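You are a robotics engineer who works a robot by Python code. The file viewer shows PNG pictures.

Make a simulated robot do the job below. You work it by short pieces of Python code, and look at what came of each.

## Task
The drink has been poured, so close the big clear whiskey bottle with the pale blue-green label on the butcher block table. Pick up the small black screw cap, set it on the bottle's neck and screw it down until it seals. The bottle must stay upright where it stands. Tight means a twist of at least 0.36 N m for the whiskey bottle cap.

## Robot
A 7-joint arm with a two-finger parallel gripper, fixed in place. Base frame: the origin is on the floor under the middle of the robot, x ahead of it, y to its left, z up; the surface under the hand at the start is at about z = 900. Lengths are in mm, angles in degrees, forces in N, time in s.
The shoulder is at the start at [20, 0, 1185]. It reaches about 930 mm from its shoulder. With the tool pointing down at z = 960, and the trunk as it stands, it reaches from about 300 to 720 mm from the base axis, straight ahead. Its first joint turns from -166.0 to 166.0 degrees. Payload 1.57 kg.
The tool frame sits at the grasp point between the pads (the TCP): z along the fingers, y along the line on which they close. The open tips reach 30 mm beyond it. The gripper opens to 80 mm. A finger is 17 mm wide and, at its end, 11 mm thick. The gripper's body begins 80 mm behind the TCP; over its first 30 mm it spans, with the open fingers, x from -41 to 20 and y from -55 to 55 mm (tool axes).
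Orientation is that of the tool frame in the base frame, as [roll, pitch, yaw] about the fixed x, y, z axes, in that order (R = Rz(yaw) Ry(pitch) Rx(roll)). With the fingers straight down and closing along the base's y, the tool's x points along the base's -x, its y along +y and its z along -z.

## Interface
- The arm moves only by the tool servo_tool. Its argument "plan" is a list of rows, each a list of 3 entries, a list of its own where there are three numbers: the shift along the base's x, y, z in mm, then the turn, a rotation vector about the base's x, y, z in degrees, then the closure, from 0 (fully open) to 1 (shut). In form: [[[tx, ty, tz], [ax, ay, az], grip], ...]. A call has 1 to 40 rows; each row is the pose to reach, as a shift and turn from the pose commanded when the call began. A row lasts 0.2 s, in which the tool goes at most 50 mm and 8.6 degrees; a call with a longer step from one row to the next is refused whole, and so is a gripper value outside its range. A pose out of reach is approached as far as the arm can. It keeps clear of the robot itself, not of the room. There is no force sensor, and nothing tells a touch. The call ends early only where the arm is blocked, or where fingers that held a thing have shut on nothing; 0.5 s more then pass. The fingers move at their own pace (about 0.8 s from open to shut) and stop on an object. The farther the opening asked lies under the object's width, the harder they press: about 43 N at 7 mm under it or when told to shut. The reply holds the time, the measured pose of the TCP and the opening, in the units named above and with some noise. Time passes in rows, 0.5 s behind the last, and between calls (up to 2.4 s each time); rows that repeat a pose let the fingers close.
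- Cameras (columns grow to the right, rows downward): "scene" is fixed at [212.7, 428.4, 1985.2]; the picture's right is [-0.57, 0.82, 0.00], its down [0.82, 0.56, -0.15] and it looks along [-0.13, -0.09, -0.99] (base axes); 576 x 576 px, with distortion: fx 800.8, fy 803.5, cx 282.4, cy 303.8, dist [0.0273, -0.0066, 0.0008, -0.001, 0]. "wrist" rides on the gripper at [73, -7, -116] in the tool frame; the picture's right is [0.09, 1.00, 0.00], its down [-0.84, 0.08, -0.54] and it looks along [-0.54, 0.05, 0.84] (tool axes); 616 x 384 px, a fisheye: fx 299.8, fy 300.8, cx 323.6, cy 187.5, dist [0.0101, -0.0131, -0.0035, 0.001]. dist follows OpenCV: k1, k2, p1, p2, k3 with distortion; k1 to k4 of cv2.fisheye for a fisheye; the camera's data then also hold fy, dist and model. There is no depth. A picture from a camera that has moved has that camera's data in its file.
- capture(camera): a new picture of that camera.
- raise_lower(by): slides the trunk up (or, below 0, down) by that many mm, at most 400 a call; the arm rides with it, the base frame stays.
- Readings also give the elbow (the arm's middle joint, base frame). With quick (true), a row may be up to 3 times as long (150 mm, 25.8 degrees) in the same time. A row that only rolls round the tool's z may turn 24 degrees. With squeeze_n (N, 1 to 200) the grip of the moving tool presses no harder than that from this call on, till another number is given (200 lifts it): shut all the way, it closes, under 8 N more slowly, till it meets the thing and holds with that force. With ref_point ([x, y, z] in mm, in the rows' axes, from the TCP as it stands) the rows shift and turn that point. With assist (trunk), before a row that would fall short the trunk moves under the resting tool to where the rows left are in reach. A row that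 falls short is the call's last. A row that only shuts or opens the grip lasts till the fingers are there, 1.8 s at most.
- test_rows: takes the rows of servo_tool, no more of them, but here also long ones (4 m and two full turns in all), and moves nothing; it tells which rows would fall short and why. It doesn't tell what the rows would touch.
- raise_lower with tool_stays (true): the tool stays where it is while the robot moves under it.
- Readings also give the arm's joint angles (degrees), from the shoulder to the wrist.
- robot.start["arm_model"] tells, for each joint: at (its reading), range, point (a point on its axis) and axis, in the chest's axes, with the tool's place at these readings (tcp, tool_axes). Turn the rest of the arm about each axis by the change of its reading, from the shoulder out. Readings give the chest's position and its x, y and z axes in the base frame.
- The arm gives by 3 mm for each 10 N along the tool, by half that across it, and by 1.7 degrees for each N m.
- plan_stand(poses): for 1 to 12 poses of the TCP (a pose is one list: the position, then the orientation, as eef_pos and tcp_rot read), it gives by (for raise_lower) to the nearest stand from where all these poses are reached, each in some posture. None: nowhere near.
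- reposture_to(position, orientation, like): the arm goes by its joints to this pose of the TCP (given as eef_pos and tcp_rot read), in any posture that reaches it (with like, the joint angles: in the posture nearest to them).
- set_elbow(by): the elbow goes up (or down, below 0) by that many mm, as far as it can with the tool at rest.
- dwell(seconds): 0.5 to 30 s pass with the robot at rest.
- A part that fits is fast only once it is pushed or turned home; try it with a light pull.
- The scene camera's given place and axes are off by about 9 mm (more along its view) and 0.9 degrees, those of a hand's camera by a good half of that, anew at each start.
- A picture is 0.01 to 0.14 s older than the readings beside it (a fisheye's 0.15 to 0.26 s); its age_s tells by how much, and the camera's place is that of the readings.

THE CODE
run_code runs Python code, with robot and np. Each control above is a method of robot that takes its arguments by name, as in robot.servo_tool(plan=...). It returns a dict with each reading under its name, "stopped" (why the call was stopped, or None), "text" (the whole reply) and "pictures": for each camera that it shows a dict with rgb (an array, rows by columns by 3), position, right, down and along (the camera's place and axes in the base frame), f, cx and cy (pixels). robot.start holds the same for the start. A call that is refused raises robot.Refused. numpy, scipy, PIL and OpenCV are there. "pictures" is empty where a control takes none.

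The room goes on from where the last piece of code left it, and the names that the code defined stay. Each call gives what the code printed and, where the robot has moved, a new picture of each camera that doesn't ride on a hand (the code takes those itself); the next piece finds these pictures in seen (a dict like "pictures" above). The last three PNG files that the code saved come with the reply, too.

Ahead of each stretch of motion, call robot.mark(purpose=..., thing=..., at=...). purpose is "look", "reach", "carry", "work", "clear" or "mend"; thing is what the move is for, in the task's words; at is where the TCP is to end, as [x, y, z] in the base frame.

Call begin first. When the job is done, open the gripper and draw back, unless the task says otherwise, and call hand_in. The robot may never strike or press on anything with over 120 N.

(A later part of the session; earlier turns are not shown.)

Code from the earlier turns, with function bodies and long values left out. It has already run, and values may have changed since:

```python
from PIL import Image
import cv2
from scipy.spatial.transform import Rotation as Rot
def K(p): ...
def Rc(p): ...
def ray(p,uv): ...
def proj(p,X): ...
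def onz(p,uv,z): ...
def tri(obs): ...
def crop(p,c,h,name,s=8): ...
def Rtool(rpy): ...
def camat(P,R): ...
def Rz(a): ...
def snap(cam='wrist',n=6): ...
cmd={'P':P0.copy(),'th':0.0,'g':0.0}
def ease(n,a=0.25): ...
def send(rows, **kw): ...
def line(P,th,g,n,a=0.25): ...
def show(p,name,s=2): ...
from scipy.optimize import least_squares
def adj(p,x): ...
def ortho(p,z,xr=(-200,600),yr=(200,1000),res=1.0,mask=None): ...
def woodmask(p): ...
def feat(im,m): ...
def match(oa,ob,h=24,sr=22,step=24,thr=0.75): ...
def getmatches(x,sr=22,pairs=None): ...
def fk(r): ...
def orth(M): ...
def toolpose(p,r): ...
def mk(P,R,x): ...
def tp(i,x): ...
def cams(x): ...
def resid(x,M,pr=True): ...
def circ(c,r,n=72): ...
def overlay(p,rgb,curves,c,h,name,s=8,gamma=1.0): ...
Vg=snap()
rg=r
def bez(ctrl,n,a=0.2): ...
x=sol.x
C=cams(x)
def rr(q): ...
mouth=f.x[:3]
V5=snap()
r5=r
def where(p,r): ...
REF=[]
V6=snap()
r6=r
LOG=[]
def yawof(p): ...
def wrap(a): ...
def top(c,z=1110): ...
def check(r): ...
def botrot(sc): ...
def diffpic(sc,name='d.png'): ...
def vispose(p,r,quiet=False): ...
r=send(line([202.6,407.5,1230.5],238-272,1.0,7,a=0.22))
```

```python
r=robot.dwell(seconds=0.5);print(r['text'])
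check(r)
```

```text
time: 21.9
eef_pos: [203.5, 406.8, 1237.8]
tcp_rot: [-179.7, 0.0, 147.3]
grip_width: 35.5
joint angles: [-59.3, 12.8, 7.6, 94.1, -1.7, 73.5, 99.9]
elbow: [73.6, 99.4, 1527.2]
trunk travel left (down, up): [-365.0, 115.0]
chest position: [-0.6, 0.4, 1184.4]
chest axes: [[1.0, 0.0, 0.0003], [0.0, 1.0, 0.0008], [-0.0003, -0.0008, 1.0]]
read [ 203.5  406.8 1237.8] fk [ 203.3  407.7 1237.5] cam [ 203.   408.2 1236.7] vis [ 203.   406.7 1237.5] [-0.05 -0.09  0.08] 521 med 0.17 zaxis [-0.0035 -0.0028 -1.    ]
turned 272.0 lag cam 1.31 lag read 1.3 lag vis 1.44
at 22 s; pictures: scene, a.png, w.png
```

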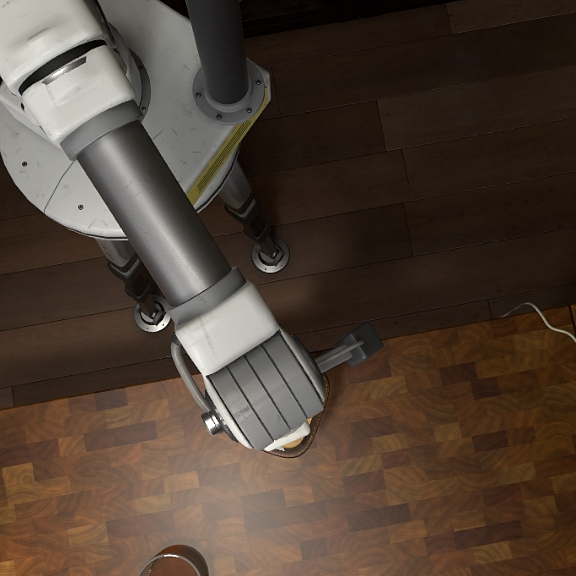

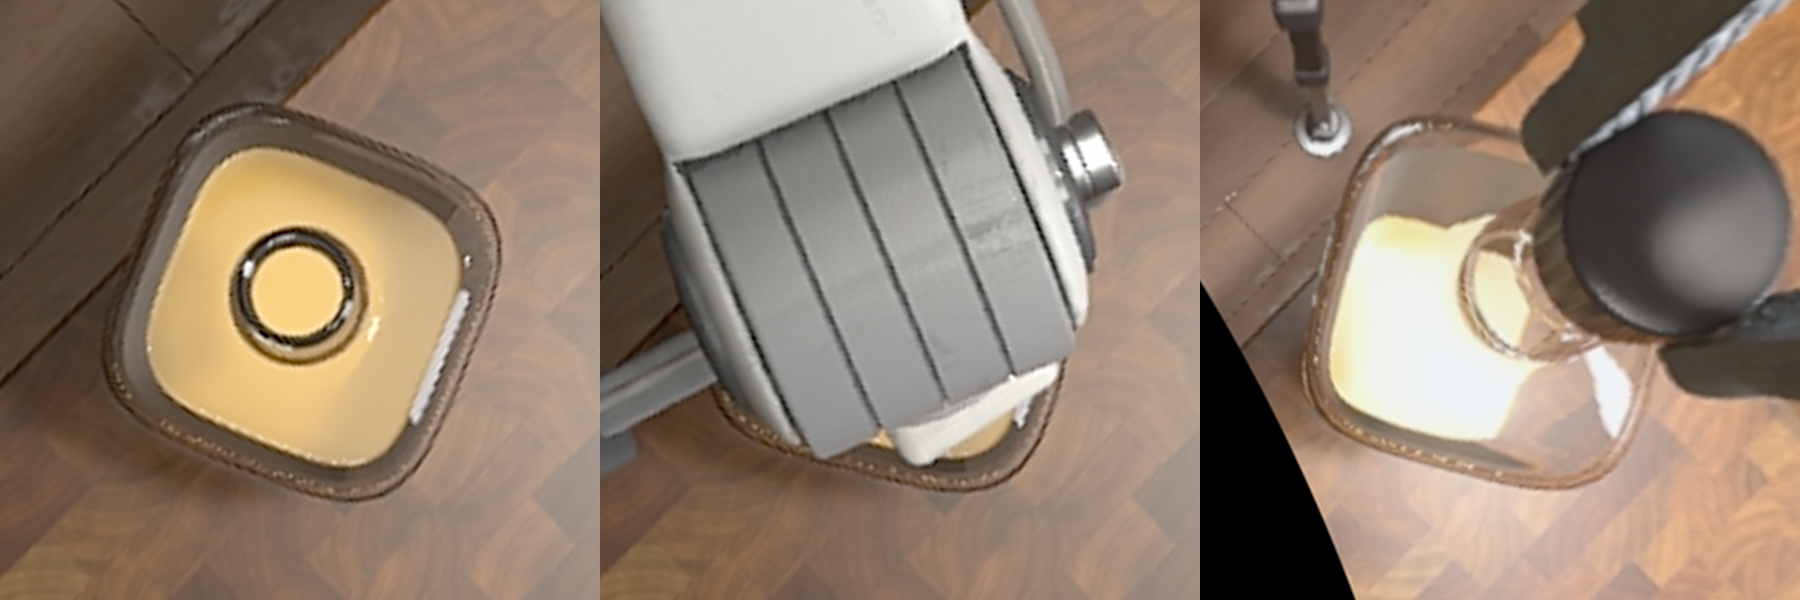

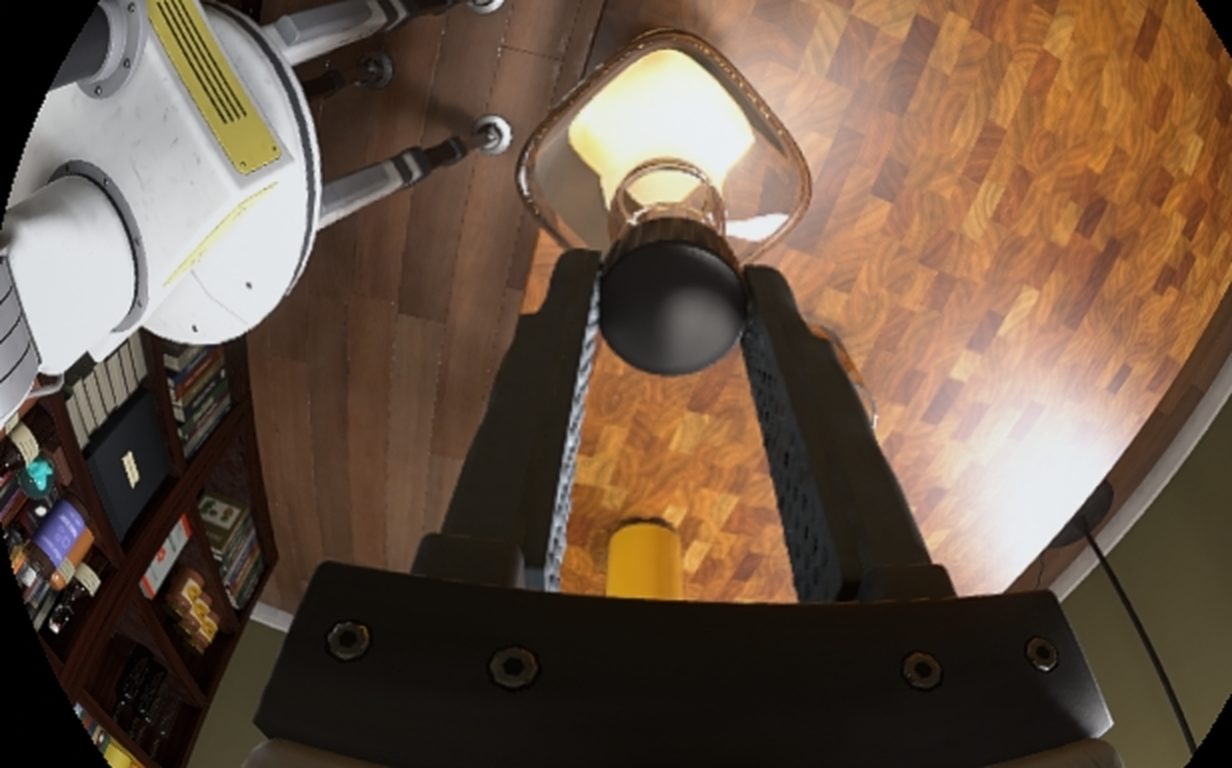

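```python
Pe=np.array([110,455,1360.])
robot.mark(purpose='clear',thing='small black screw cap',at=list(Pe))
Pu=np.array([202.8,407.5,1236.5]);th=cmd['th']
B,f=bez([Pu,Pu+[0,0,80],Pu+[-30,15,110],Pe],8,a=0.25)
r=send([(Pu,th,1.0),(Pu,th,0.0)]+[(b,th,0.0) for b in B])
Vf=snap();Sf=snap('scene');cf=vispose(Vf,r);cs=adj(Sf,x[6:12])
show(Vf,'w.png')
Image.fromarray(np.hstack([top(C[0]),top(cs)])).save('a.png')
cur=[(circ([203,407.4,1221.3],18,48),(0,255,0)),(circ([203,407.4,1205.2],18,48),(0,255,255))]
Image.fromarray(np.hstack([overlay(c,c['rgb'],cur,proj(c,mouth),40,None,9,0.7) for c in (cs,cf)])).save('b.png')
```

```text
time: 25.0
eef_pos: [111.6, 452.4, 1359.6]
tcp_rot: [179.8, 0.4, 146.3]
grip_width: 79.9
joint angles: [-69.3, 15.2, 12.8, 70.5, -3.7, 94.7, 115.1]
elbow: [56.4, 123.0, 1525.3]
joints allow a turn about the tool's z of: [60.0, -300.0]
trunk travel left (down, up): [-365.0, 115.0]
chest position: [0.1, -0.6, 1184.2]
chest axes: [[1.0, 0.0, 0.0], [0.0, 1.0, 0.0], [0.0, 0.0, 1.0]]
read [ 111.6  452.4 1359.6] fk [ 111.4  452.2 1359.5] cam [ 111.6  453.2 1359. ] vis [ 110.6  453.5 1360.2] [ 0.01 -0.21  0.  ] 772 med 0.21 zaxis [ 0.005   0.0006 -1.    ]
at 25 s; pictures: scene, w.png, a.png, b.png
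```

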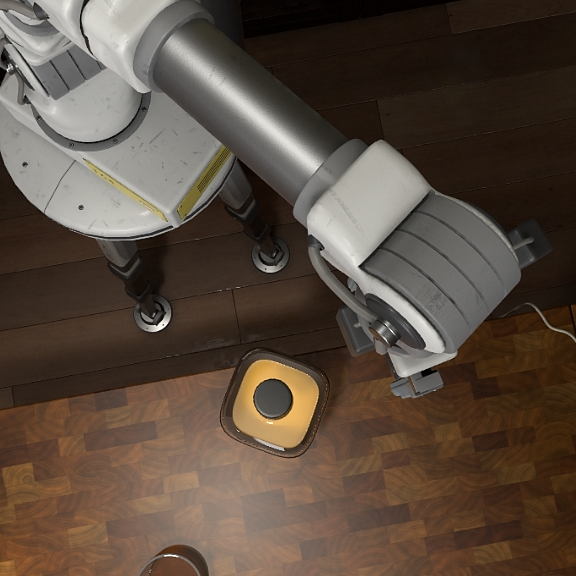

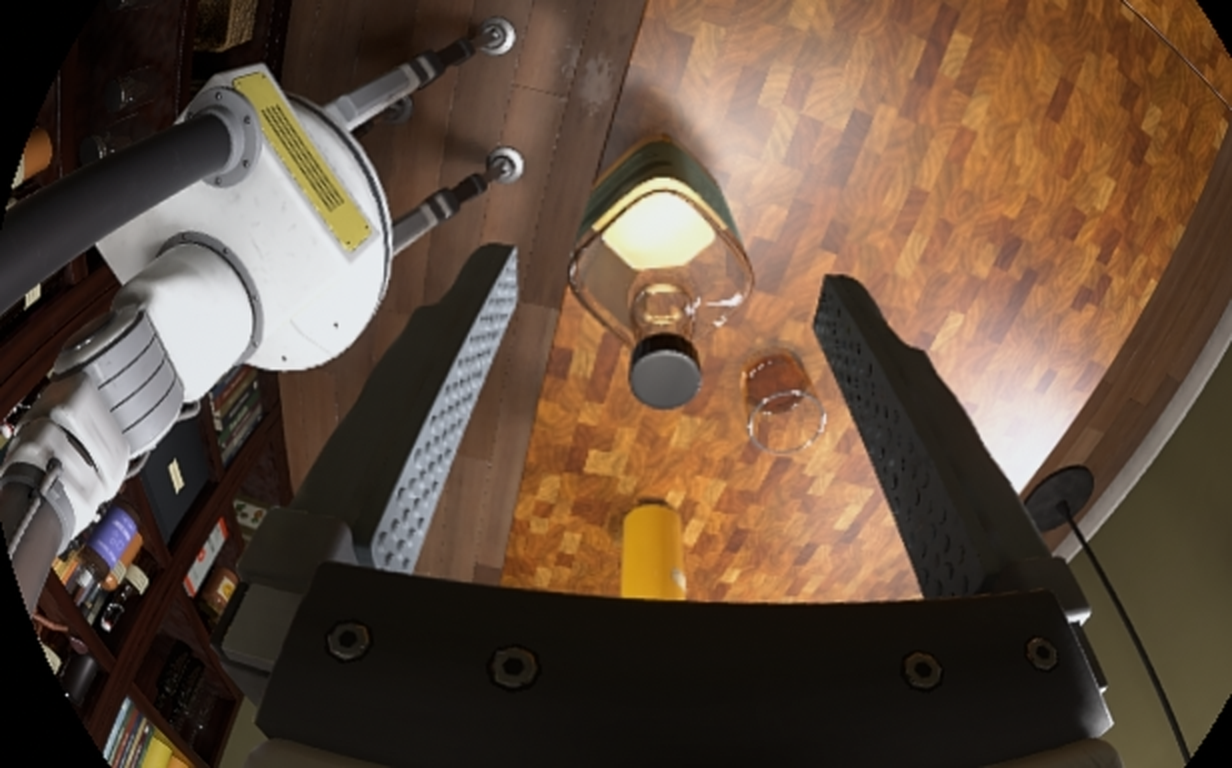

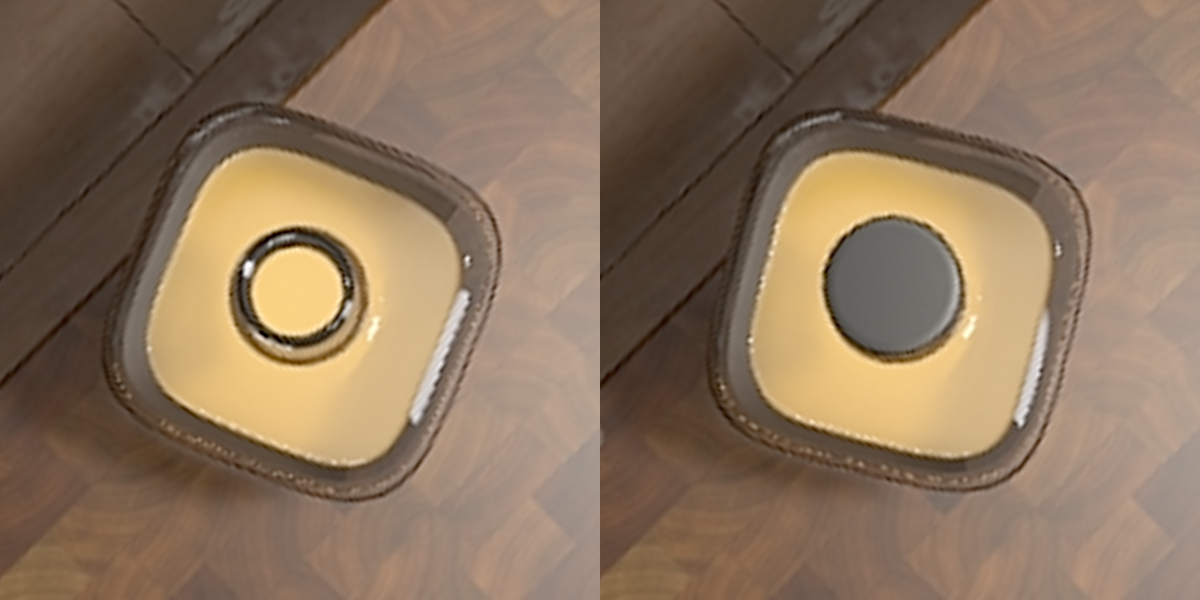

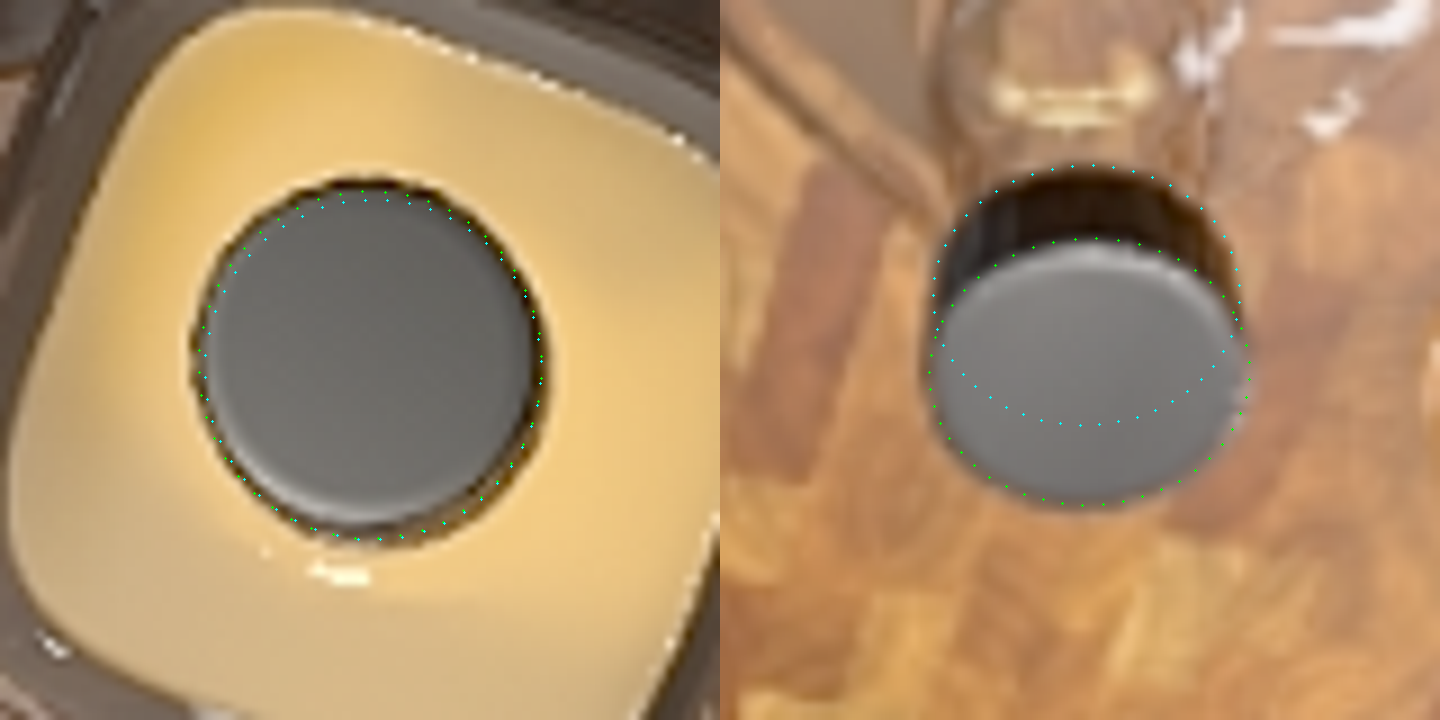

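Request:
hand_in()

```text
Handed in.
```

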